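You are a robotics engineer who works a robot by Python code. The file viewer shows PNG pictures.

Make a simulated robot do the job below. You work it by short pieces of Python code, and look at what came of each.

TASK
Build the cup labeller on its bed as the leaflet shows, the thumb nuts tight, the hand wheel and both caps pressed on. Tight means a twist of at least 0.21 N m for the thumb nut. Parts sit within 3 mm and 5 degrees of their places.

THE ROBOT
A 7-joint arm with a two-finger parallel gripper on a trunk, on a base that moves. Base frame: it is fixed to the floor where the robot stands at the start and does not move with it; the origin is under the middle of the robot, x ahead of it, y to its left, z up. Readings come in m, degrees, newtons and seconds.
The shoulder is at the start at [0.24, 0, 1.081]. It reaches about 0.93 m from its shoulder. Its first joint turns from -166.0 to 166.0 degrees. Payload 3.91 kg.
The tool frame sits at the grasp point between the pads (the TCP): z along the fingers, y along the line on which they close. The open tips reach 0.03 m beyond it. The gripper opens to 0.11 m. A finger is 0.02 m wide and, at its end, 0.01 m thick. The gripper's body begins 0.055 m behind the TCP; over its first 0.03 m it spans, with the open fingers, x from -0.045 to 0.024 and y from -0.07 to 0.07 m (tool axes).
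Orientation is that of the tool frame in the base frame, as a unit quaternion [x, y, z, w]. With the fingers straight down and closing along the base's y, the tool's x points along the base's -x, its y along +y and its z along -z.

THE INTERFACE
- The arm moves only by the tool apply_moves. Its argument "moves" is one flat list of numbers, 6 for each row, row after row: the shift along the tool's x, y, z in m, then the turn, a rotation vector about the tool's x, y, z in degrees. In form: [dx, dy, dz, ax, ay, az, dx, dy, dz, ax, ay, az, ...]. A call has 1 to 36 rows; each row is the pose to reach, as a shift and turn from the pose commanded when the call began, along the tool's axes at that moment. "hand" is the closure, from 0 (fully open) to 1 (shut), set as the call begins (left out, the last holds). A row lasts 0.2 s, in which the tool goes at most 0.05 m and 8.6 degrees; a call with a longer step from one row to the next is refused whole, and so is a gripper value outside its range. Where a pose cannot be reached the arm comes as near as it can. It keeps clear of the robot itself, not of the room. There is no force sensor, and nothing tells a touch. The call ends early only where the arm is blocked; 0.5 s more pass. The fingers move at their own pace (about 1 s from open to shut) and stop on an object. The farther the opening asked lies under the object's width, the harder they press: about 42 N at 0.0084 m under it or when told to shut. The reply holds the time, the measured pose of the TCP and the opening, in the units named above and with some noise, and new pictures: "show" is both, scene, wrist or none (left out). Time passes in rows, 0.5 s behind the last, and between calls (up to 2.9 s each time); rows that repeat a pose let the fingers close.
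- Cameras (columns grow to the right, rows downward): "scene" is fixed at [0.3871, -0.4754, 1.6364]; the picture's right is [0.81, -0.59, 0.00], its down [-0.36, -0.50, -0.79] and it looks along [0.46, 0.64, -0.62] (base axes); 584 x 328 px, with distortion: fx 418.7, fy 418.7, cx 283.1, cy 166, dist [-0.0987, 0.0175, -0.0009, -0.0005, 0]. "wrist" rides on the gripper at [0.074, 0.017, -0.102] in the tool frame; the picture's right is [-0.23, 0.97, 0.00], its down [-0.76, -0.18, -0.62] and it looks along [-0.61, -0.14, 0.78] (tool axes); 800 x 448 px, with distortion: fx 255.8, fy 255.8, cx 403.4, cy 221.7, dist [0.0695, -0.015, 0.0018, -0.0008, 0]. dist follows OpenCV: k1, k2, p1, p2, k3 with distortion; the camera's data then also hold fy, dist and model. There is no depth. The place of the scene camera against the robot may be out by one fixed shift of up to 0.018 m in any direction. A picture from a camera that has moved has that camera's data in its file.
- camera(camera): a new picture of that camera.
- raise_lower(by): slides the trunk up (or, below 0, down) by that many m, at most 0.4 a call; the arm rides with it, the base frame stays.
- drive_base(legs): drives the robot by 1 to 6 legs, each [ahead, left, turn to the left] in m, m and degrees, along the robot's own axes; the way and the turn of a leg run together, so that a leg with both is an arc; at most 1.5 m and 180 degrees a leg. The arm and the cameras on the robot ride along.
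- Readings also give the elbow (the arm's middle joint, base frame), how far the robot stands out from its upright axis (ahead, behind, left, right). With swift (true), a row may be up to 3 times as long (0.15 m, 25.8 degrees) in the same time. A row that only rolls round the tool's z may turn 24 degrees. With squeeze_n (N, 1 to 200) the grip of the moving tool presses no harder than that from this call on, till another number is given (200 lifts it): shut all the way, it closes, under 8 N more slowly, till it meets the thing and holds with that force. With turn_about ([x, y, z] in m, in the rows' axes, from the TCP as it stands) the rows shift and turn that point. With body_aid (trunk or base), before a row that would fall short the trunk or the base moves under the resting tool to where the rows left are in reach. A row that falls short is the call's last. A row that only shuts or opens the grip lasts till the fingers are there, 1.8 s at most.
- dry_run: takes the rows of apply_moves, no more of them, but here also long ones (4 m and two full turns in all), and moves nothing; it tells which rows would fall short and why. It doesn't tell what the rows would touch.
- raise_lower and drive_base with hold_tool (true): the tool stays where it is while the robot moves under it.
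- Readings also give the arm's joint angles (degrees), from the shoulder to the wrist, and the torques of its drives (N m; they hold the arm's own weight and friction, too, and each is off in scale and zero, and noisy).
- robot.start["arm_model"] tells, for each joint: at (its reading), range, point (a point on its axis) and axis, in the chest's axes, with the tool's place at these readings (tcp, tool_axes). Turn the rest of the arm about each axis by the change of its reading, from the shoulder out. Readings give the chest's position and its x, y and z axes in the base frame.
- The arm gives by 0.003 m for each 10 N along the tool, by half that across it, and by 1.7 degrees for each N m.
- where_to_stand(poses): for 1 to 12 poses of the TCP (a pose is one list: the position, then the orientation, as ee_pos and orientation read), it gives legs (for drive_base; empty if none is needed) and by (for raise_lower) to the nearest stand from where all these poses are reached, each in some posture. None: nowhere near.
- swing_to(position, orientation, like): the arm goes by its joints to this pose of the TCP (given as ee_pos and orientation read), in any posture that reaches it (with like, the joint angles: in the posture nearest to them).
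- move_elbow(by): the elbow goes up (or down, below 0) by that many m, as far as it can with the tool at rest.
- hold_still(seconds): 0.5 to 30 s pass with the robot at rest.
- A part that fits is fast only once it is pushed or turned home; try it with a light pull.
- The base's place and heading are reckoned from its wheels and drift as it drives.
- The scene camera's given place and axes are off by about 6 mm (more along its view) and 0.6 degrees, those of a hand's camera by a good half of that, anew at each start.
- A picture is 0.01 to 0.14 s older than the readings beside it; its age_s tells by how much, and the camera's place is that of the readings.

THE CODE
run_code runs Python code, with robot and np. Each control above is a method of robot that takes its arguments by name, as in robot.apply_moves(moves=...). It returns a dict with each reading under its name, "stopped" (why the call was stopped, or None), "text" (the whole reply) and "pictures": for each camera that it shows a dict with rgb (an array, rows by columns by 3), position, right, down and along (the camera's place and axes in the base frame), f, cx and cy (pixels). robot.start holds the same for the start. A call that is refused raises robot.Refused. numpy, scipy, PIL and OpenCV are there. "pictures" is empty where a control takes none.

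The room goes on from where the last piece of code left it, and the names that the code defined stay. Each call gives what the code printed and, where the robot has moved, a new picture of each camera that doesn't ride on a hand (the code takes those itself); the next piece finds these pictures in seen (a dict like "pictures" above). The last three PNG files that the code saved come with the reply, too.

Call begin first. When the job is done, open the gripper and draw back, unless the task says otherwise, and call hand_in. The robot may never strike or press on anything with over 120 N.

Request:
begin()

```text
The code runs in /workdir/runs/start0.
t: 0.0
ee_pos: [0.3982, -0.261, 1.05]
orientation: [0.0, 1.0, 0.0, 0.0]
width: 0.1099
joint angles: [-5.8, 93.1, 58.8, 133.0, -114.7, -110.0, -132.5]
joint torques: [1.31, 14.53, -8.31, -2.41, 0.05, -0.16, 0.07]
elbow: [0.6013, 0.0074, 1.1198]
trunk travel left (down, up): [-0.596, 0.087]
robot x, y, heading: [-0.0026, -0.0001, -0.1]
stands out: [0.67, 0.34, 0.34, 0.34]
chest position: [0.1396, -0.0001, 1.0813]
chest axes: [[1.0, 0.0, 0.0], [0.0, 1.0, 0.0], [0.0, 0.0, 1.0]]
at 0 s; pictures: scene
```

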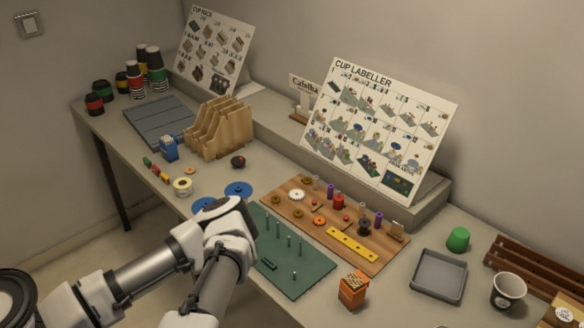

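```python
import numpy as np, cv2
from PIL import Image
print({k:v for k,v in robot.start.items() if k not in('pictures',)})
r=robot.camera(camera='wrist')
print(r['text'])
p=r['pictures']['wrist']
print({k:v for k,v in p.items() if k!='rgb'})
Image.fromarray(p['rgb']).save('w.png')
s=robot.start['pictures']['scene']
print({k:v for k,v in s.items() if k!='rgb'})
Image.fromarray(s['rgb']).resize((1752,984),Image.LANCZOS).save('s.png')
```

```text
{'stopped': None, 'text': 't: 0.0\nee_pos: [0.3982, -0.261, 1.05]\norientation: [0.0, 1.0, 0.0, 0.0]\nwidth: 0.1099\njoint angles: [-5.8, 93.1, 58.8, 133.0, -114.7, -110.0, -132.5]\njoint torques: [1.31, 14.53, -8.31, -2.41, 0.05, -0.16, 0.07]\nelbow: [0.6013, 0.0074, 1.1198]\ntrunk travel left (down, up): [-0.596, 0.087]\nrobot x, y, heading: [-0.0026, -0.0001, -0.1]\nstands out: [0.67, 0.34, 0.34, 0.34]\nchest position: [0.1396, -0.0001, 1.0813]\nchest axes: [[1.0, 0.0, 0.0], [0.0, 1.0, 0.0], [0.0, 0.0, 1.0]]', 't': 0.0, 'ee_pos': [0.3982, -0.261, 1.05], 'orientation': [0.0, 1.0, 0.0, 0.0], 'width': 0.1099, 'joint angles': [-5.8, 93.1, 58.8, 133.0, -114.7, -110.0, -132.5], 'joint torques': [1.31, 14.53, -8.31, -2.41, 0.05, -0.16, 0.07], 'elbow': [0.6013, 0.0074, 1.1198], 'trunk travel left (down, up)': [-0.596, 0.087], 'robot x, y, heading': [-0.0026, -0.0001, -0.1], 'stands out': [0.67, 0.34, 0.34, 0.34], 'chest position': [0.1396, -0.0001, 1.0813], 'chest axes': [[1.0, 0.0, 0.0], [0.0, 1.0, 0.0], [0.0, 0.0, 1.0]], 'arm_model': {'at': [-5.75, 93.13, 58.76, 132.95, -114.7, -109.98, -132.52], 'range': [[-164.0, 164.0], [-66.0, 124.0], [-147.0, 147.0], [2.0, 147.0], [-164.0, 164.0], [-115.0, 115.0], [-172.0, 172.0]], 'point': [[0.1, 0.0, 0.1], [0.1, 0.0, 0.0], [0.2073, 0.0108, 0.0059], [0.4597, 0.0059, 0.038], [0.4136, -0.0918,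 0.0912], [0.2582, -0.2615, 0.1749], [0.2582, -0.2615, 0.1049]], 'axis': [[0.0, 0.0, -1.0], [0.1002, -0.995, 0.0], [0.9935, 0.1001, 0.0547], [0.0985, -0.5114, -0.8537], [-0.6349, -0.6929, 0.3418], [-0.7374, 0.6755, -0.0002], [0.0001, -0.0002, -1.0]], 'slides': [False, False, False, False, False, False, False], 'tcp': [0.2582, -0.2615, -0.0301], 'tool_axes': [[-1.0, -0.0004, -0.0001], [-0.0004, 1.0, -0.0002], [0.0001, -0.0002, -1.0]]}}
taken
{'position': array([ 0.3257, -0.2435,  1.1527]), 'right': array([0.2278, 0.9737, 0.0011]), 'down': array([ 0.761 , -0.1787,  0.6236]), 'along': array([ 0.6074, -0.1412, -0.7818]), 'f': 255.8, 'cx': 403.4, 'cy': 221.7, 'fy': 255.8, 'dist': array([ 0.0695, -0.015 ,  0.0018, -0.0008,  0.    ]), 'model': 'radial', 'age_s': 0.043}
{'position': array([ 0.3871, -0.4754,  1.6364]), 'right': array([ 0.8087, -0.5883,  0.    ]), 'down': array([-0.3621, -0.4978, -0.7881]), 'along': array([ 0.4636,  0.6373, -0.6156]), 'f': 418.7, 'cx': 283.1, 'cy': 166.0, 'fy': 418.7, 'dist': array([-0.0987,  0.0175, -0.0009, -0.0005,  0.    ]), 'model': 'radial', 'age_s': 0.026}
at 0 s; pictures: w.png, s.png
```

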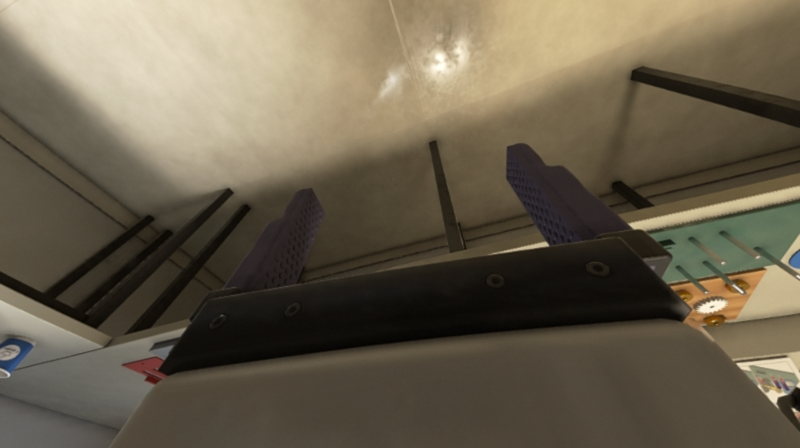

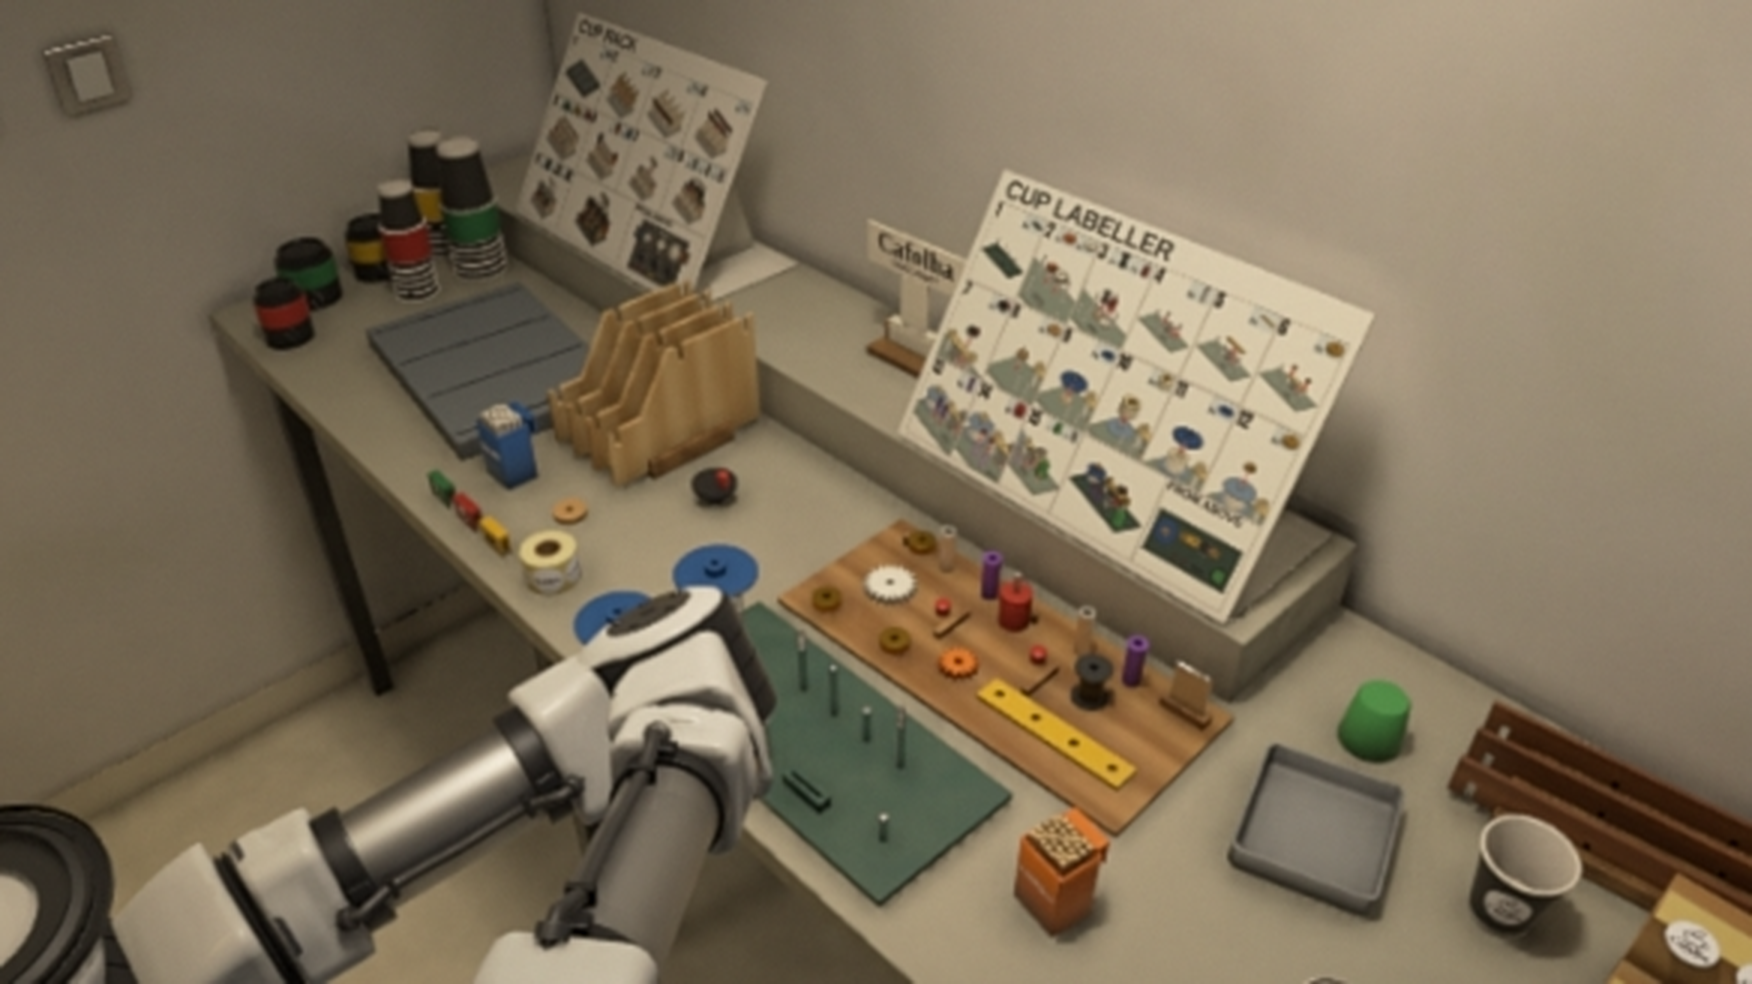

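```python
from scipy.spatial.transform import Rotation as Ro
import pickle, os, time
def K(p): return np.array([[p['f'],0,p['cx']],[0,p.get('fy',p['f']),p['cy']],[0,0,1.]])
def Rc(p): return np.array([p['right'],p['down'],p['along']]).T
def ray(p,uv):
    n=cv2.undistortPointsIter(np.array([[uv]],float),K(p),np.array(p['dist'],float),None,None,(3,50,1e-9))[0,0]
    d=Rc(p)@np.array([n[0],n[1],1]); return np.array(p['position']),d/np.linalg.norm(d)
def onz(p,uv,z):
    o,d=ray(p,uv); return o+d*(z-o[2])/d[2]
def proj(p,X):
    X=np.atleast_2d(np.array(X,float)); c=(X-p['position'])@Rc(p)
    return cv2.projectPoints(c,np.zeros(3),np.zeros(3),K(p),np.array(p['dist'],float))[0][:,0]
def tri(obs):
    A=np.zeros((3,3));b=np.zeros(3);rs=[]
    for p,uv in obs:
        o,d=ray(p,uv);M=np.eye(3)-np.outer(d,d);A+=M;b+=M@o;rs.append((o,M))
    X=np.linalg.solve(A,b)
    return X,[round(float(np.linalg.norm(M@(X-o))),4) for o,M in rs]
np.set_printoptions(precision=4,suppress=True,linewidth=150)
S0=s;W0=p
print(tri([(s,(889/3-.33,582/3-.33)),(p,(711,305))]))
for n,uv in dict(bedc1=(880,902),bedc2=(1010,795),bedc3=(758,603),tray1=(778,600),tray2=(900,522),tray3=(1232,718),tray4=(1117,830),edge1=(212,318),edge2=(910,980),wheel=(715,490),roll=(548,575),cup=(1372,735),riser=(1230,697)).items():
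    print(n,[onz(s,(uv[0]/3-.33,uv[1]/3-.33),z) for z in (0.8,0.85,0.9)])
```

```text
(array([0.9617, 0.2667, 0.8074]), [0.0124, 0.0124])
bedc1 [array([ 0.738 , -0.0322,  0.8   ]), array([ 0.717 , -0.0587,  0.85  ]), array([ 0.696 , -0.0852,  0.9   ])]
bedc2 [array([ 0.8885, -0.0132,  0.8   ]), array([ 0.8585, -0.0408,  0.85  ]), array([ 0.8285, -0.0684,  0.9   ])]
bedc3 [array([0.8466, 0.3098, 0.8   ]), array([0.8191, 0.2629, 0.85  ]), array([0.7916, 0.216 , 0.9   ])]
tray1 [array([0.8648, 0.302 , 0.8   ]), array([0.8363, 0.2555, 0.85  ]), array([0.8077, 0.209 , 0.9   ])]
tray2 [array([1.0362, 0.3276, 0.8   ]), array([0.9974, 0.2796, 0.85  ]), array([0.9586, 0.2316, 0.9   ])]
tray3 [array([ 1.1057, -0.0674,  0.8   ]), array([ 1.0628, -0.0918,  0.85  ]), array([ 1.0198, -0.1162,  0.9   ])]
tray4 [array([ 0.9348, -0.0926,  0.8   ]), array([ 0.9021, -0.1155,  0.85  ]), array([ 0.8693, -0.1384,  0.9   ])]
edge1 [array([0.5463, 1.2303, 0.8   ]), array([0.5368, 1.1284, 0.85  ]), array([0.5273, 1.0264, 0.9   ])]
edge2 [array([ 0.7152, -0.0989,  0.8   ]), array([ 0.6956, -0.1214,  0.85  ]), array([ 0.676 , -0.1439,  0.9   ])]
wheel [array([0.9068, 0.4903, 0.8   ]), array([0.8757, 0.4326, 0.85  ]), array([0.8447, 0.3749, 0.9   ])]
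roll [array([0.6969, 0.4691, 0.8   ]), array([0.6784, 0.4126, 0.85  ]), array([0.6598, 0.3562, 0.9   ])]
cup [array([ 1.1911, -0.1571,  0.8   ]), array([ 1.143 , -0.1762,  0.85  ]), array([ 1.0949, -0.1952,  0.9   ])]
riser [array([ 1.1241, -0.0493,  0.8   ]), array([ 1.08  , -0.0747,  0.85  ]), array([ 1.0359, -0.1002,  0.9   ])]
at 0 s; pictures: none, as the robot has not moved
```

```python
r=robot.drive_base(legs=[[0.2,0.10,0],[0,0,7]])
print(r['text'])
```

```text
t: 2.4
ee_pos: [0.6279, -0.1104, 1.0506]
orientation: [-0.064, 0.998, 0.001, -0.001]
width: 0.1099
joint angles: [-5.8, 93.1, 58.7, 133.0, -114.7, -110.0, -132.5]
joint torques: [1.47, 15.14, -7.94, -2.48, 0.02, -0.24, 0.07]
elbow: [0.7964, 0.1814, 1.1189]
trunk travel left (down, up): [-0.596, 0.087]
robot x, y, heading: [0.2025, 0.098, 7.2]
stands out: [0.67, 0.34, 0.34, 0.34]
chest position: [0.3386, 0.1178, 1.0806]
chest axes: [[0.992, 0.1263, 0.0], [-0.1263, 0.992, 0.0002], [0.0, -0.0002, 1.0]]
at 2 s; pictures: scene
```

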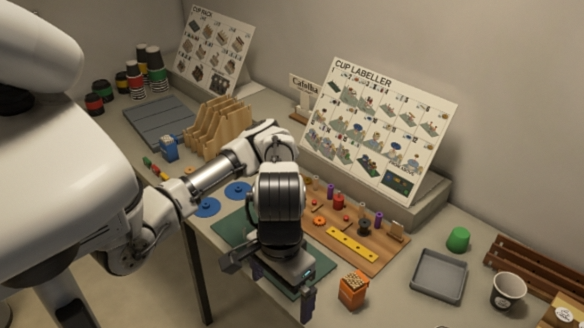

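```python
from scipy.optimize import least_squares
from scipy.spatial.transform import Slerp
def s3(u,v): return (u/3-.33,v/3-.33)
for z in (0.85,0.86,0.87,0.88): print(z,onz(S0,s3(1240,650),z),onz(S0,s3(1355,548),z))
cs=[s3(900,435),s3(1225,620),s3(1372,315),s3(1005,170)]
def lf(q,zb=0.87):
    x,y,yaw,tilt,w,h=q
    u=np.array([np.sin(yaw),-np.cos(yaw),0]); f=np.array([np.cos(yaw),np.sin(yaw),0]); v=f*np.sin(tilt)+np.array([0,0,np.cos(tilt)])
    o=np.array([x,y,zb]); return np.array([o,o+u*w,o+u*w+v*h,o+v*h])
o=least_squares(lambda q:(proj(S0,lf(q))-cs).ravel(),[1.1,.35,.1,.4,.42,.3]);print(o.x,np.degrees(o.x[2:4]),o.fun);print(lf(o.x))
LF=o.x
class St: pass
G=St(); G.r=r
def meas(r=None):
    r=r or G.r
    return np.array(r['ee_pos'],float),Ro.from_quat(r['orientation']).as_matrix()
def sync(): G.p,G.R=meas()
sync()
def rows_to(poses,p0=None,R0=None):
    p0=G.p if p0 is None else p0; R0=G.R if R0 is None else R0
    out=[]
    for p,R in poses:
        out+=list(R0.T@(np.array(p)-p0))+list(np.degrees(Ro.from_matrix(R0.T@R).as_rotvec()))
    return [float(x) for x in out]
def interp(p0,R0,p,R,step=0.04,astep=8):
    a=Ro.from_matrix(R0.T@R).as_rotvec()
    n=int(max(1,np.ceil(np.linalg.norm(p-p0)/step-1e-6),np.ceil(np.degrees(np.linalg.norm(a))/astep-1e-6)))
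    return [(p0+(p-p0)*i/n,R0@Ro.from_rotvec(a*i/n).as_matrix()) for i in range(1,n+1)]
def run(poses,**kw):
    for i in range(0,len(poses),36):
        ch=poses[i:i+36]
        r=robot.apply_moves(moves=rows_to(ch),**kw); G.r=r
        G.p,G.R=np.array(ch[-1][0]),ch[-1][1]
        if r['stopped']:
            print('STOPPED',r['stopped'],r['text']); sync(); return r
    return r
def goto(p=None,R=None,step=0.04,astep=8,hold=0,**kw):
    p=G.p if p is None else np.array(p,float); R=G.R if R is None else R
    ps=interp(G.p,G.R,p,R,step,astep); ps+= [ps[-1]]*hold
    return run(ps,**kw)
def dry(p,R):
    return robot.dry_run(moves=rows_to([(np.array(p,float),R)]))['text']
def swing(p,R,like=None):
    kw={} if like is None else dict(like=[float(x) for x in like])
    r=robot.swing_to(position=[float(x) for x in p],orientation=[float(x) for x in Ro.from_matrix(R).as_quat()],**kw);G.r=r
    if r['stopped']: print('STOPPED',r['text']); sync()
    else: G.p,G.R=np.array(p,float),R
    return r
def RT(yaw,pitch=0,roll=0):
    # yaw: heading of tool x (camera side) with fingers down; pitch>0 tips the fingers toward that side
    R=Ro.from_euler('z',yaw,degrees=True).as_matrix()@np.array([[1,0,0],[0,-1,0],[0,0,-1.]])
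    return R@Ro.from_euler('y',pitch,degrees=True).as_matrix()@Ro.from_euler('x',roll,degrees=True).as_matrix()
def st():
    r=G.r; p,R=meas()
    print('t',r['t'],'pos',p,'err',(p-G.p)*1000,'aerr',np.degrees(Ro.from_matrix(R@G.R.T).as_rotvec()).round(2),'w',r['width'],'\n q',r['joint angles'],'tq',r['joint torques'],'elbow',r['elbow'])
PICS={}
def snap(name,save=True,scale=1,rot=False):
    r=robot.camera(camera='wrist'); p=dict(r['pictures']['wrist']); p['cmd']=(G.p.copy(),G.R.copy()); p['meas']=meas()
    PICS[name]=p
    if save: show(name,scale=scale,rot=rot)
    return p
def show(name,box=None,scale=1,rot=False,fn=None):
    im=Image.fromarray(PICS[name]['rgb'])
    if box: im=im.crop(box)
    im=im.resize((int(im.width*scale),int(im.height*scale)),Image.LANCZOS)
    if rot: im=im.rotate(180)
    im.save(fn or name+'.png')
print(RT(7,60))
print(dry([0.9,0.15,1.15],RT(7,60)))
print(robot.where_to_stand(poses=[[0.9,0.15,1.15]+list(Ro.from_matrix(RT(7,60)).as_quat())])['text'])
```

```text
0.85 [ 1.1313 -0.0421  0.85  ] [ 1.3348 -0.0171  0.85  ]
0.86 [ 1.1219 -0.0476  0.86  ] [ 1.3227 -0.0229  0.86  ]
0.87 [ 1.1124 -0.0531  0.87  ] [ 1.3107 -0.0288  0.87  ]
0.88 [ 1.103  -0.0587  0.88  ] [ 1.2986 -0.0346  0.88  ]
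[1.0726 0.3768 0.1451 0.514  0.4012 0.292 ] [ 8.3111 29.451 ] [ 0.0732 -0.1622 -0.0519  0.1419  0.0492 -0.1875 -0.0671  0.2209]
[[ 1.0726  0.3768  0.87  ]
 [ 1.1306 -0.0202  0.87  ]
 [ 1.2726  0.0006  1.1243]
 [ 1.2146  0.3975  1.1243]]
[[ 0.4963  0.1219  0.8596]
 [ 0.0609 -0.9925  0.1055]
 [ 0.866   0.     -0.5   ]]
would fall short: row 1 (row 1: the arm would meet the robot's body; short by 0.182 m and 84.0 degrees; another posture of the arm reaches the last pose; with body_aid the robot looks for a place from which the rows are in reach)
legs: []
by: 0.0
at 2 s; pictures: scene
```

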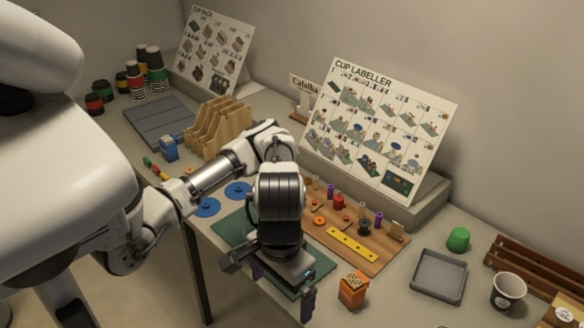

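```python
AM=robot.start['arm_model']
AP=np.array(AM['point']);AA=np.array(AM['axis']);AA/=np.linalg.norm(AA,axis=1)[:,None];AT=np.array(AM['at']);AR=np.array(AM['range'])
def fk(q,r=None,pts=False):
    r=r or G.r
    R=np.eye(3);t=np.zeros(3);P=[]
    for i in range(7):
        P.append(R@AP[i]+t)
        Ri=Ro.from_rotvec(AA[i]*np.radians(q[i]-AT[i])).as_matrix()
        t=t+R@(AP[i]-Ri@AP[i]);R=R@Ri
    C=np.array(r['chest axes']).T;c=np.array(r['chest position'])
    p=C@(R@np.array(AM['tcp'])+t)+c; Rt=C@R@np.array(AM['tool_axes']).T
    if pts: return p,Rt,np.array([C@x+c for x in P])
    return p,Rt
print(fk(G.r['joint angles'],pts=True))
def iks(p,R,n=40,seed=0):
    rng=np.random.default_rng(seed);out=[]
    for k in range(n):
        q0=AR[:,0]+rng.random(7)*(AR[:,1]-AR[:,0])
        def f(q):
            a,b=fk(q);U,_,V=np.linalg.svd(b);b=U@V
            return np.r_[(a-p)*10,Ro.from_matrix(b@R.T).as_rotvec()]
        o=least_squares(f,q0,bounds=(AR[:,0]+3,AR[:,1]-3),max_nfev=60)
        if o.cost<1e-6:
            out.append((o.x,fk(o.x,pts=True)[2][3]))
    return out
for q,e in sorted(iks(np.array([0.92,0.15,1.13]),RT(8,60)),key=lambda x:-x[1][2]): print(q.round(0),e)
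```

```text
(array([ 0.6278, -0.1087,  1.0506]), array([[-0.992 , -0.1264,  0.0005],
       [-0.1264,  0.992 , -0.0007],
       [-0.0004, -0.0007, -1.    ]]), array([[ 0.4378,  0.1304,  1.1806],
       [ 0.4378,  0.1304,  1.0806],
       [ 0.5429,  0.1548,  1.0864],
       [ 0.7938,  0.182 ,  1.1184],
       [ 0.7605,  0.0793,  1.1717],
       [ 0.6277, -0.1086,  1.2556],
       [ 0.6278, -0.1086,  1.1856]]))
Traceback (most recent call last):
  File "code5", line 27, in <module>
    for q,e in sorted(iks(np.array([0.92,0.15,1.13]),RT(8,60)),key=lambda x:-x[1][2]): print(q.round(0),e)
                      ~~~^^^^^^^^^^^^^^^^^^^^^^^^^^^^^^^^^^^^^
  File "code5", line 23, in iks
    o=least_squares(f,q0,bounds=(AR[:,0]+3,AR[:,1]-3),max_nfev=60)
ValueError: Initial guess is outside of provided bounds
at 2 s; pictures: none, as the robot has not moved
```

```python
def iks(p,R,n=30,seed=0):
    rng=np.random.default_rng(seed);out=[]
    for k in range(n):
        q0=AR[:,0]+4+rng.random(7)*(AR[:,1]-AR[:,0]-8)
        def f(q):
            a,b=fk(q)
            return np.r_[(a-p)*10,Ro.from_matrix(b@R.T).as_rotvec()]
        o=least_squares(f,q0,bounds=(AR[:,0]+3,AR[:,1]-3),max_nfev=60)
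        if o.cost<1e-6:
            out.append((o.x,fk(o.x,pts=True)[2][3]))
    return out
for q,e in sorted(iks(np.array([0.95,0.15,1.10]),RT(8,60)),key=lambda x:-x[1][2]): print(q.round(0),e)
print()
for q,e in sorted(iks(np.array([0.85,0.15,0.9]),RT(8,0)),key=lambda x:-x[1][2]): print(q.round(0),e)
```

```text
[ 81. 121. -80. 132.  58. -48. -99.] [ 0.5549 -0.1541  1.2709]
[-65. 119.  80. 132. 124.  65. -89.] [0.5679 0.417  1.2589]
[-65. 118.  79. 132. -56. -66.  91.] [0.5693 0.4188 1.255 ]
[-57.  91.  69. 132. -47. -88. 109.] [0.6258 0.4389 1.1001]
[  71.   87.  -66.  132. -128.   78.   58.] [ 0.6263 -0.1783  1.0728]
[-53.  83.  64. 132. -43. -94. 115.] [0.6435 0.4265 1.0506]
[  61.   69.  -55.  132.   44.  -93. -135.] [ 0.6646 -0.1284  0.9691]
[-124.  -63.  130.  132.   40.  -98. -141.] [ 0.6767 -0.1003  0.9371]
[ 141.  -62. -131.  132.  -28. -109.  135.] [0.6849 0.3497 0.9332]
[-33.  57.  43. 132. 158. 112. -37.] [0.6944 0.3159 0.9056]
[-33.  57.  43. 132. 158. 112. -37.] [0.6944 0.3158 0.9055]
[ -33.   57.   42.  132.  -22. -112.  143.] [0.6947 0.3145 0.9046]
[-33.  57.  42. 132. 158. 112. -37.] [0.6947 0.3145 0.9046]
[-32.  56.  42. 132. 158. 112. -37.] [0.6952 0.3125 0.9032]
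[  37.   50.  -30.  132. -153.  109.   22.] [0.7022 0.0006 0.8707]
[  36.   49.  -29.  132. -153.  109.   21.] [0.7025 0.0024 0.8699]
[  30.   47.  -22.  132. -158.  112.   16.] [0.7068 0.0328 0.8593]
[  29.   47.  -22.  132.   22. -112. -164.] [0.7071 0.035  0.8587]
[  29.   47.  -22.  132. -158.  112.   15.] [0.7073 0.0366 0.8582]
[  29.   47.  -21.  132.   22. -112. -165.] [0.7074 0.0372 0.8581]

[ -54.  118.  103.  122. -109.  -65.  119.] [0.6228 0.3945 1.2446]
[ -54.  118.  103.  122. -109.  -66.  119.] [0.6229 0.3962 1.2416]
[-55. 114. 100. 121.  74.  69. -62.] [0.6236 0.4068 1.222 ]
[-56.  91.  87. 121.  87.  92. -66.] [0.6299 0.4367 1.092 ]
[  64.   77.  -79.  121.   85. -106. -125.] [ 0.6624 -0.144   1.0091]
[-54.  75.  77. 121.  97. 109. -66.] [0.6364 0.4202 0.9944]
[  63.   75.  -77.  121.   83. -109. -125.] [ 0.6631 -0.1388  0.9933]
[ 63.  74. -77. 122. -97. 109.  55.] [ 0.6632 -0.1379  0.9907]
[ 63.  73. -76. 122. -98. 110.  55.] [ 0.6634 -0.1355  0.9844]
[ 62.  72. -75. 122. -99. 112.  55.] [ 0.6637 -0.1324  0.977 ]
[-53.  72.  75. 121.  99. 112. -65.] [0.6379 0.4128 0.9753]
[ -53.   72.   75.  122.  -81. -112.  115.] [0.6378 0.4128 0.9752]
at 2 s; pictures: none, as the robot has not moved
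```

```python
swing([0.82,0.15,1.08],RT(188,0),like=[-54,118,103,122,-109,-65,-61]);st()
snap('ov0',scale=2,rot=True)
```

```text
t 5.0 pos [0.8206 0.1507 1.0802] err [0.6 0.7 0.2] aerr [0.11 0.12 0.15] w 0.1099 
 q [-60.2, 110.0, 68.5, 117.4, -117.9, -98.7, -63.9] tq [1.2, 14.32, -9.19, -2.86, 0.07, -0.27, 0.04] elbow [0.5975, 0.4252, 1.2162]
at 5 s; pictures: scene, ov0.png
```

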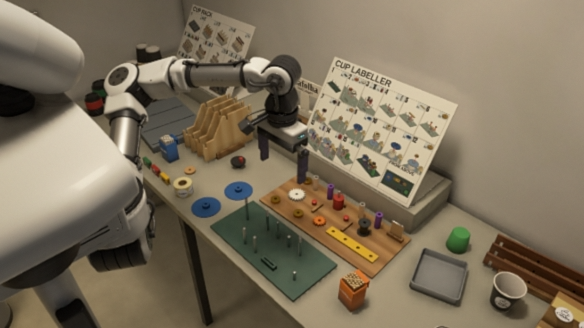

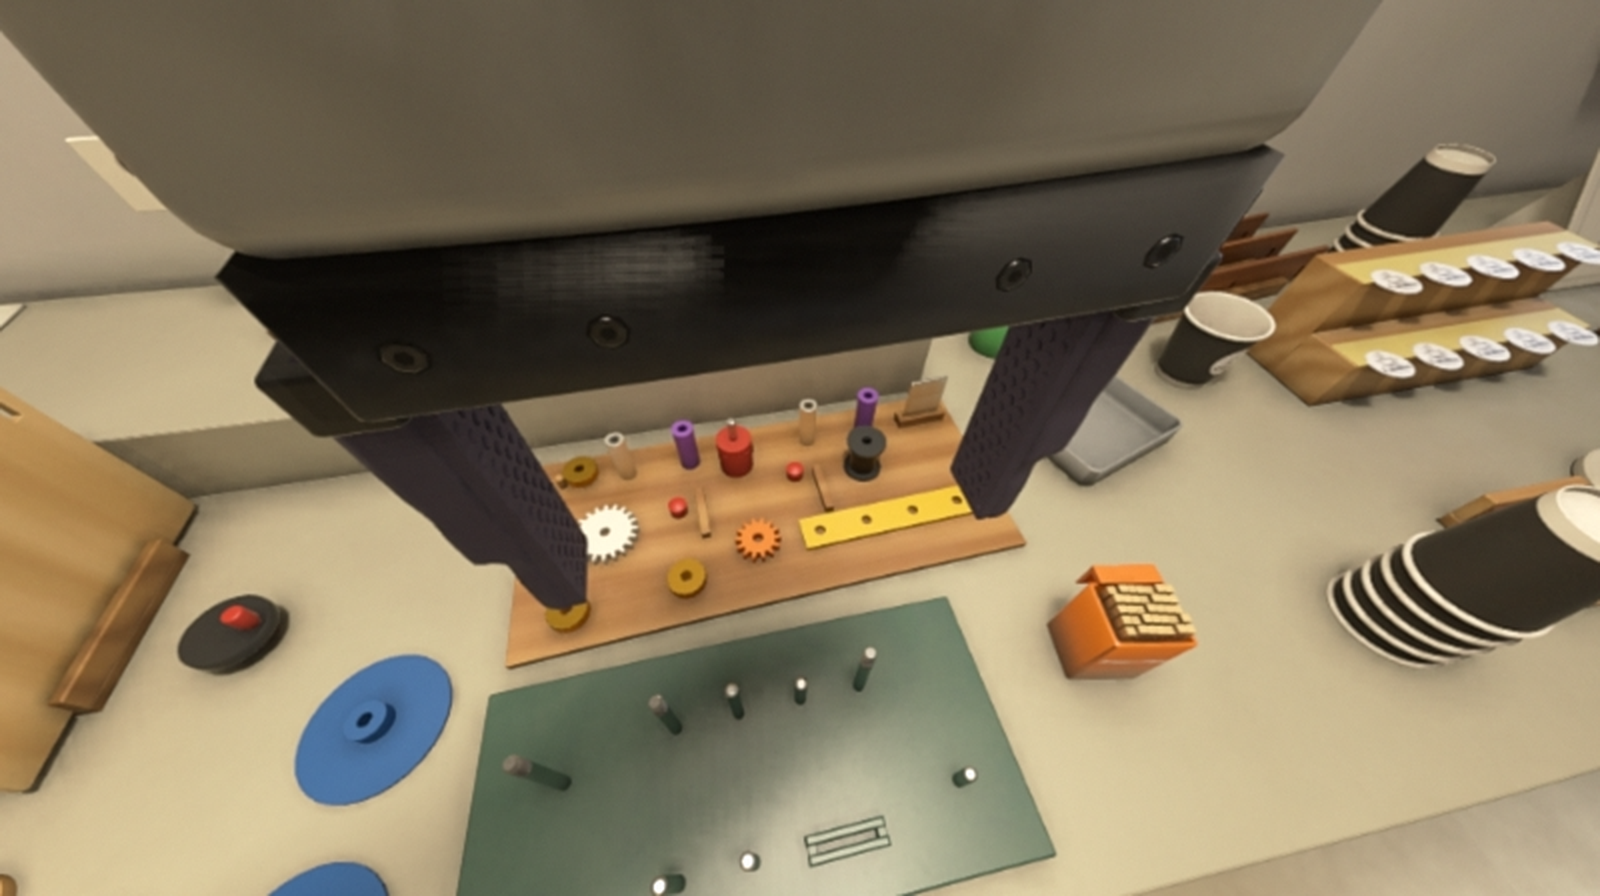

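```python
goto(R=RT(98,0),astep=20);goto(R=RT(8,0),astep=20);st()
C=lf(LF); LU=(C[1]-C[0])/np.linalg.norm(C[1]-C[0]); LV=(C[3]-C[0])/np.linalg.norm(C[3]-C[0]); LN=np.cross(LU,LV); print(LN)
tp=C.mean(0)+LN*0.17+LV*0.07; print(tp)
print(dry(tp,RT(8,60)))
```

```text
t 7.9 pos [0.8194 0.1505 1.0812] err [-0.6  0.5  1.2] aerr [ 0.11  0.01 -0.09] w 0.1099 
 q [-59.0, 107.2, 67.0, 117.6, -116.3, -101.3, 114.4] tq [1.45, 14.54, -9.39, -2.93, 0.02, -0.1, 0.02] elbow [0.606, 0.4253, 1.2018]
[-0.8616 -0.1259  0.4917]
[1.0602 0.1723 1.1417]
every row is in reach
at 8 s; pictures: scene
```

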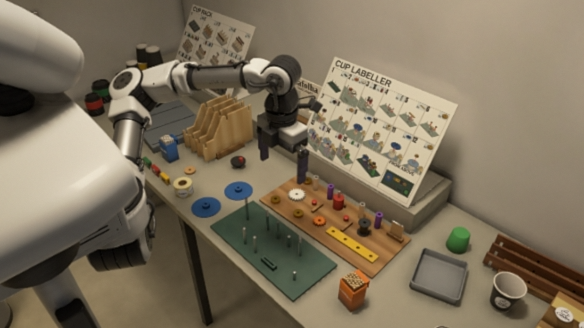

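```python
goto(tp,RT(8,60));st()
snap('L0',scale=2)
```

```text
t 9.9 pos [1.0617 0.1724 1.1422] err [1.5205 0.1401 0.5141] aerr [ 0.27  0.26 -0.02] w 0.1099 
 q [-52.2, 106.2, 76.3, 108.3, -56.2, -68.9, 112.9] tq [0.83, 16.69, -10.71, -2.1, 0.96, 0.32, 0.03] elbow [0.642, 0.4067, 1.1909]
at 10 s; pictures: scene, L0.png
```

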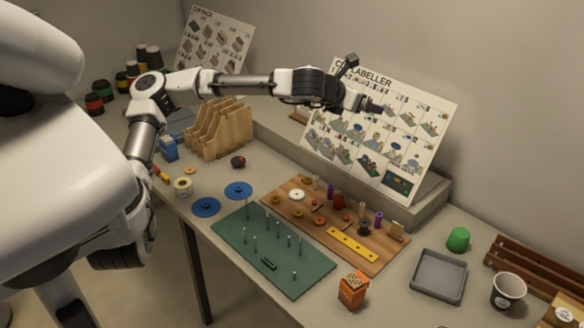

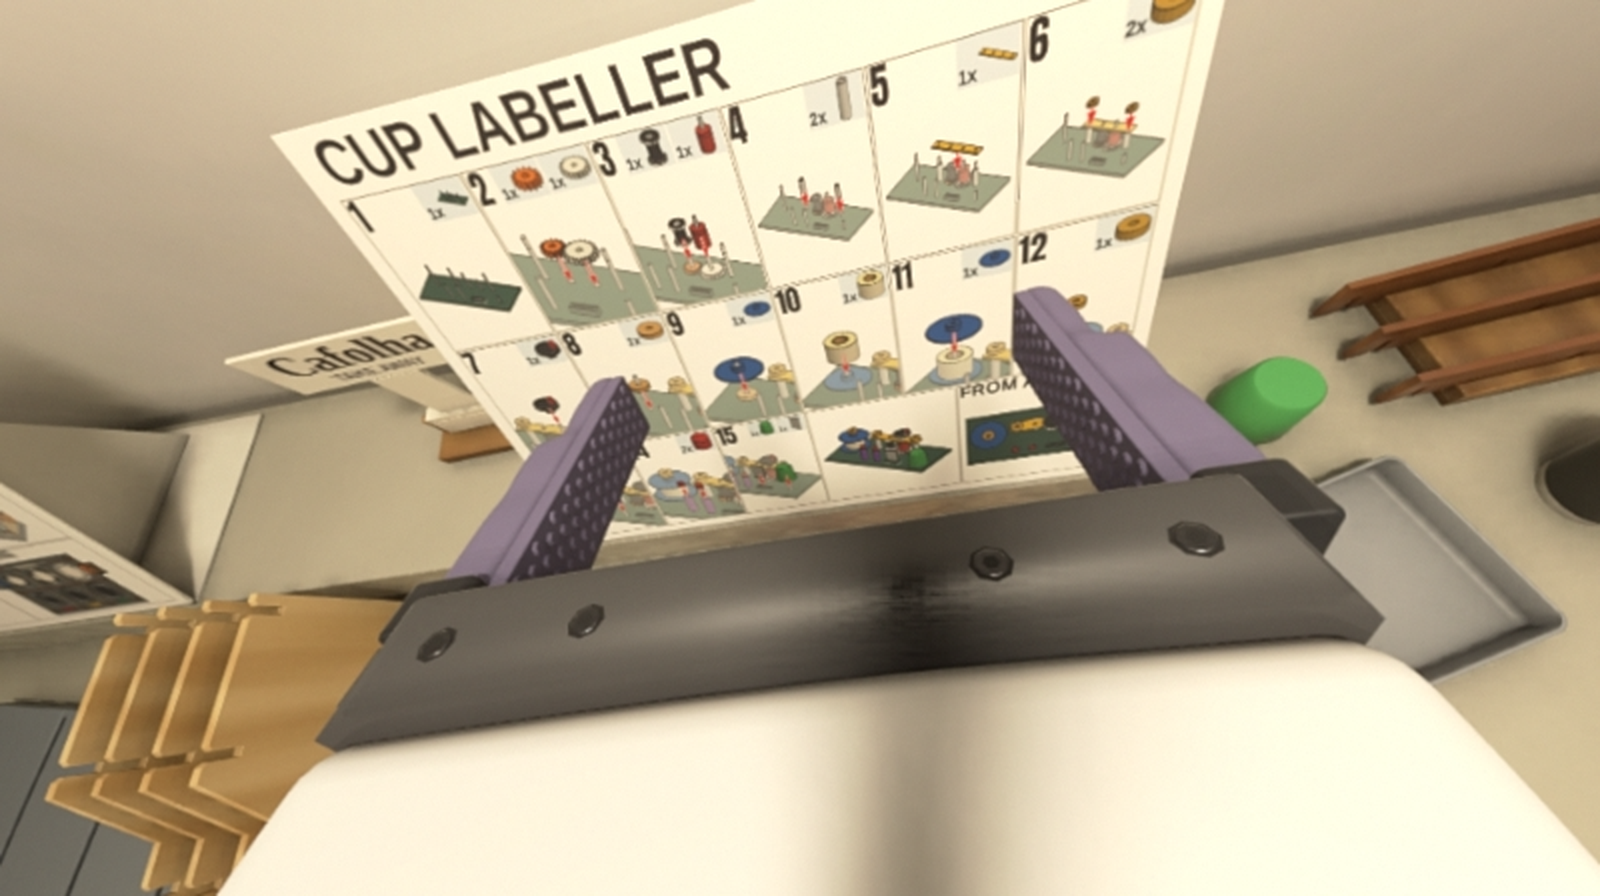

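```python
goto(tp+LU*0.1+LV*0.02);snap('L1',save=False)
goto(tp-LU*0.1-LV*0.03+LN*-0.02);snap('L2',save=False)
sift=cv2.SIFT_create(contrastThreshold=0.02)
def feats(p,up=2):
    g=cv2.cvtColor(p['rgb'],cv2.COLOR_RGB2GRAY); g=cv2.resize(g,None,fx=up,fy=up,interpolation=cv2.INTER_CUBIC)
    k,d=sift.detectAndCompute(g,None)
    return (np.array([x.pt for x in k])+0.5)/up-0.5,d
def match(a,b,ratio=0.75):
    ka,da=feats(a);kb,db=feats(b)
    m=cv2.BFMatcher().knnMatch(da,db,k=2)
    return [(ka[x.queryIdx],kb[x.trainIdx]) for x,y in m if x.distance<ratio*y.distance]
P=[]
for a,b in(('L0','L1'),('L0','L2')):
    for ua,ub in match(PICS[a],PICS[b]):
        if np.linalg.norm(ua-ub)<5: continue
        X,e=tri([(PICS[a],ua),(PICS[b],ub)])
        if e[0]<0.002 and abs((X-C[0])@LN)<0.05 and 0<(X-C[0])@LU<0.4 and 0<(X-C[0])@LV<0.3: P.append(X)
P=np.array(P);L=np.c_[(P-C[0])@LU,(P-C[0])@LV,(P-C[0])@LN];print(len(P))
o=least_squares(lambda c:c[0]+c[1]*L[:,0]+c[2]*L[:,1]-L[:,2],[0,0,0],loss='soft_l1',f_scale=0.001);print(o.x,np.median(abs(o.fun)))
LC=o.x
```

```text
716
[-0.015   0.0308 -0.0251] 0.001313638265096658
at 12 s; pictures: scene
```

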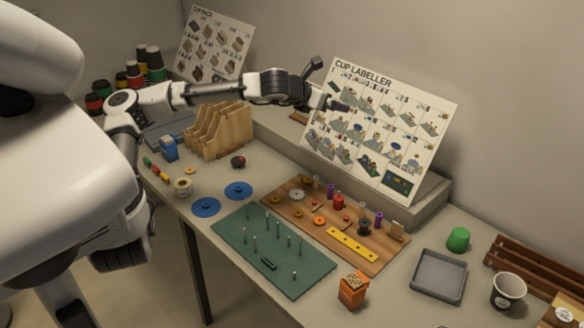

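```python
LO=C[0]+LN*LC[0]; U2=LU+LN*LC[1];U2/=np.linalg.norm(U2);V2=LV+LN*LC[2];N2=np.cross(U2,V2);N2/=np.linalg.norm(N2);V2=np.cross(N2,U2)
print(LO,U2,V2,N2)
def rect(p,O,U,V,u0,u1,v0,v1,res):
    us=np.arange(u0,u1,res);vs=np.arange(v1,v0,-res)
    uu,vv=np.meshgrid(us,vs);X=O+uu[...,None]*U+vv[...,None]*V
    c=(X-p['position'])@Rc(p);x=c[...,0]/c[...,2];y=c[...,1]/c[...,2];k1,k2,p1,p2,k3=p['dist'];r2=x*x+y*y
    rad=1+k1*r2+k2*r2*r2
    xd=x*rad+2*p1*x*y+p2*(r2+2*x*x);yd=y*rad+p1*(r2+2*y*y)+2*p2*x*y
    mx=(xd*p['f']+p['cx']).astype('f4');my=(yd*p['f']+p['cy']).astype('f4');bad=(c[...,2]<0)|(r2>4.5);mx[bad]=-10
    return cv2.remap(p['rgb'],mx,my,cv2.INTER_CUBIC)
Image.fromarray(rect(PICS['L0'],LO,U2,V2,-0.05,0.45,-0.05,0.35,0.0004)).save('a.png')
```

```text
[1.0855 0.3787 0.8626] [ 0.1179 -0.9929  0.0151] [0.508  0.0734 0.8582] [-0.8532 -0.0935  0.5131]
at 12 s; pictures: a.png
```

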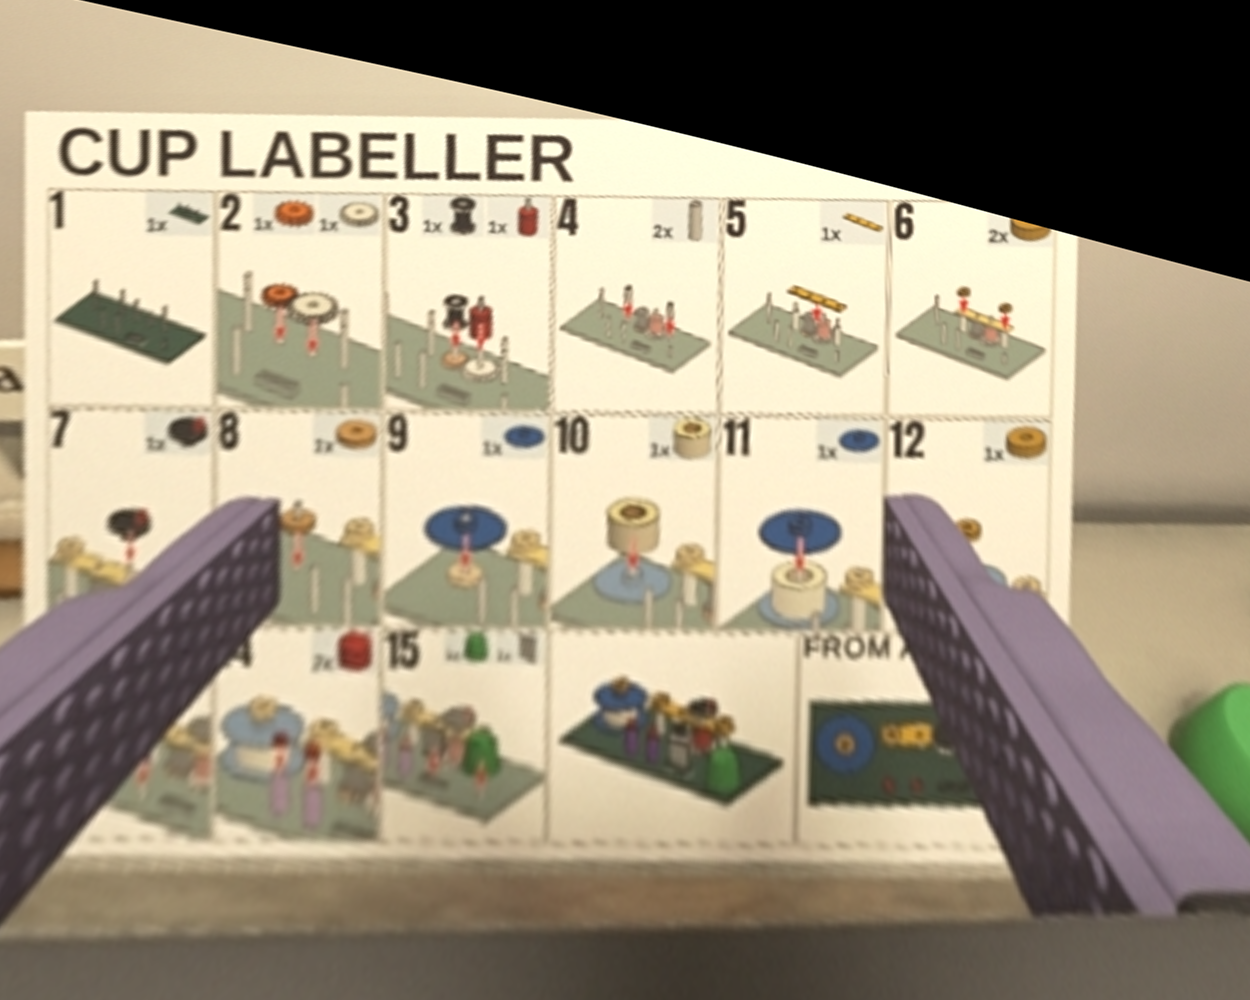

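```python
RL=np.c_[V2,U2,-N2];print(np.linalg.det(RL))
def lpose(u,v,d=0.052): return LO+U2*(u-0.012)+V2*(v-0.022)+N2*d
us=[-0.031+0.067*(i+.5) for i in range(6)];vs=[0.23,0.142,0.055]
goto(lpose(us[0],vs[0],0.1),RL)
def dorow(j,order,us=us):
    for i in order:
        r=goto(lpose(us[i],vs[j]),RL,step=0.025,hold=1)
        if r['stopped']: return
        snap(f'P{j}{i}',save=False)
def showrow(j,idx,fn,us=us,w=0.04):
    ims=[rect(PICS[f'P{j}{i}'],LO,U2,V2,us[i]-w,us[i]+w,vs[j]-0.05,vs[j]+0.05,0.00013) for i in idx]
    h=min(x.shape[0] for x in ims)
    Image.fromarray(np.hstack([x[:h] for x in ims])).save(fn)
dorow(0,range(6));st()
showrow(0,[0,1,2],'a.png');showrow(0,[3,4,5],'b.png')
```

```text
0.9999999999999998
t 19.8 pos [1.1838 0.0661 1.0732] err [-1.3948  0.2021  0.4643] aerr [-0.06 -0.02  0.21] w 0.1099 
 q [-26.8, 97.1, 84.3, 83.8, -44.5, -65.8, 113.1] tq [1.06, 21.27, -11.07, -0.07, 0.82, 0.34, 0.12] elbow [0.7547, 0.3001, 1.1347]
at 20 s; pictures: scene, a.png, b.png
```

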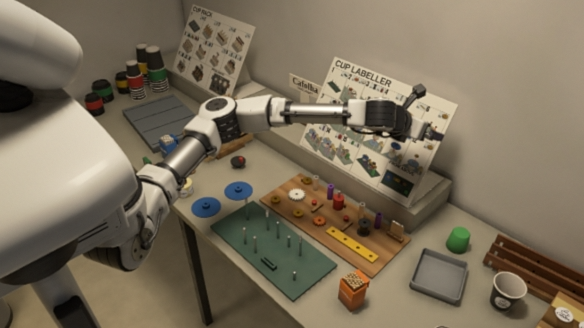

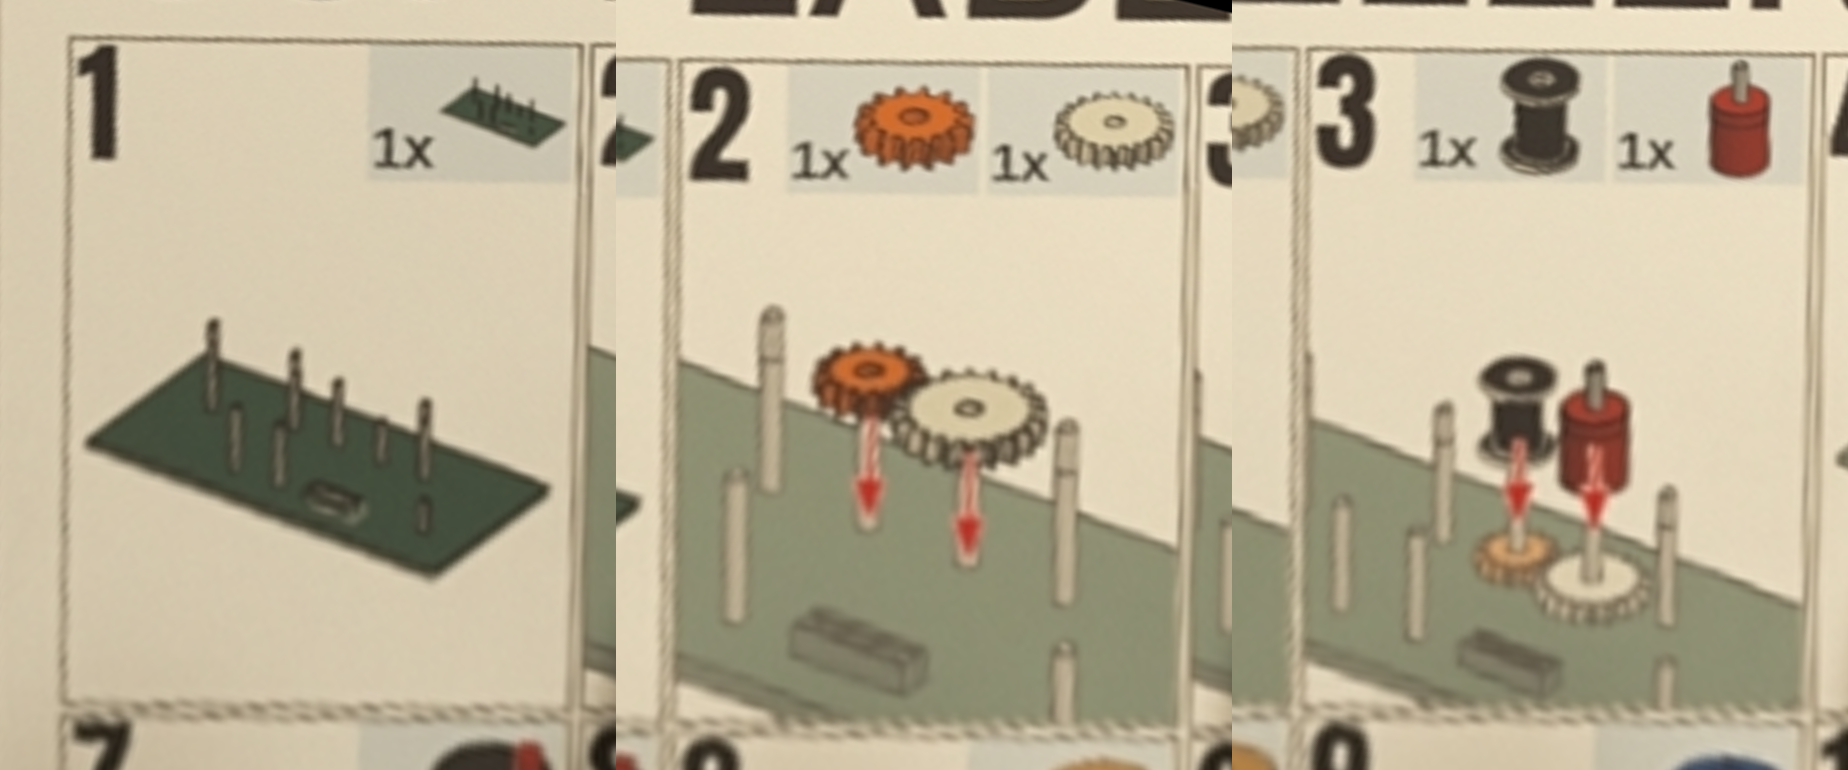

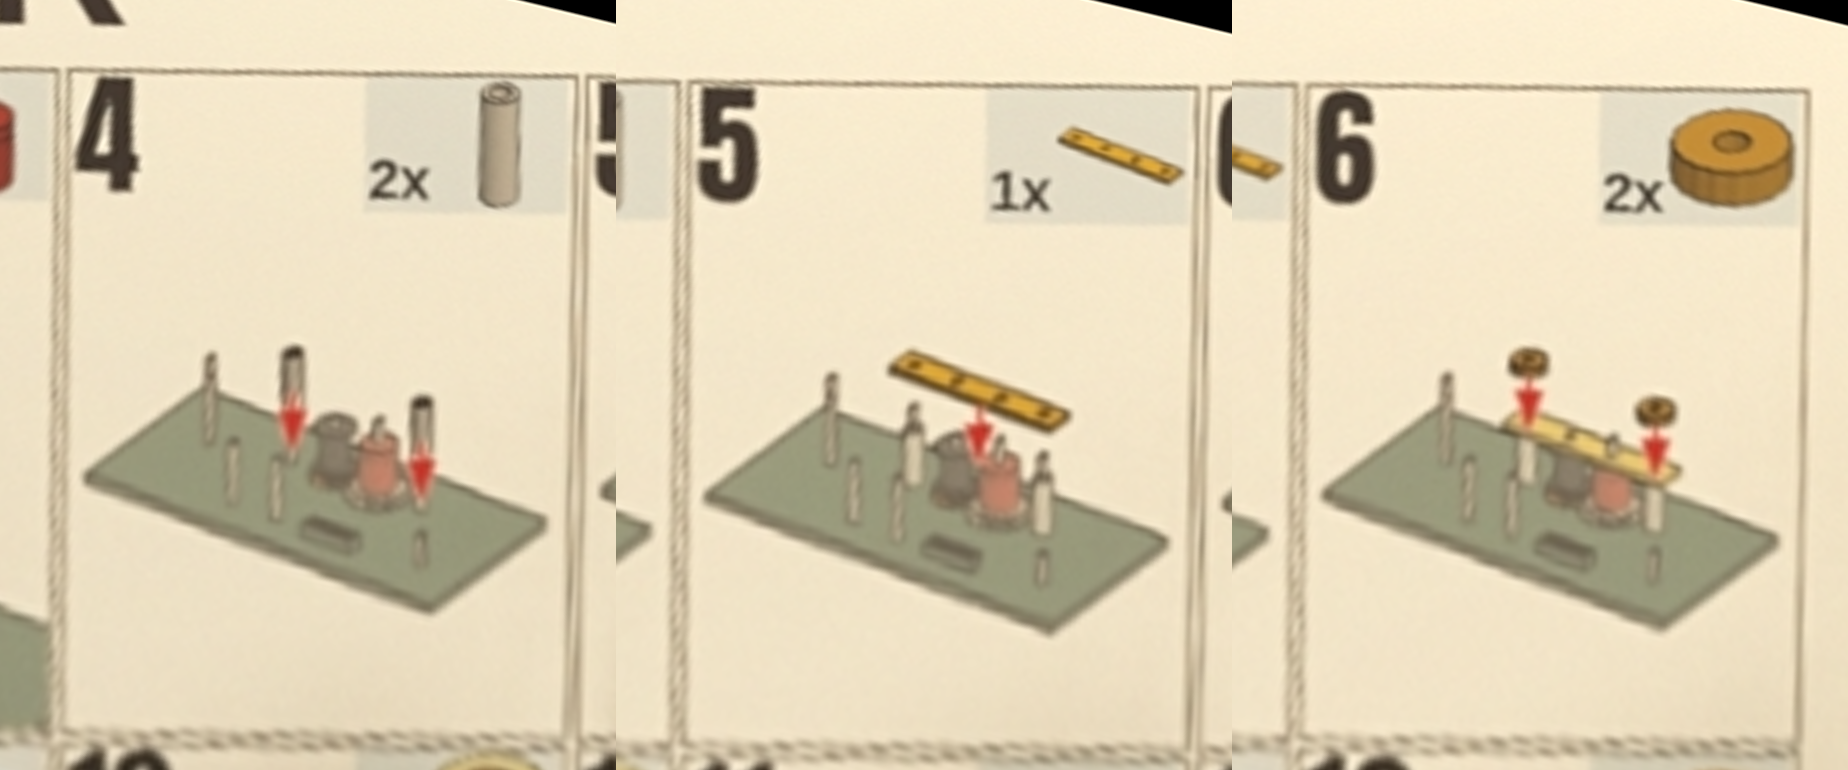

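```python
dorow(1,range(5,-1,-1));st()
showrow(1,[0,1,2],'a.png');showrow(1,[3,4,5],'b.png')
```

```text
t 26.7 pos [1.0995 0.3917 0.9922] err [-1.478  -0.3589  0.0593] aerr [-0.06 -0.02  0.21] w 0.1099 
 q [-66.1, 92.0, 91.1, 93.6, -54.2, -38.8, 133.5] tq [0.82, 20.31, -11.82, 0.18, 0.53, 0.44, 0.07] elbow [0.5733, 0.4651, 1.1063]
at 27 s; pictures: scene, a.png, b.png
```

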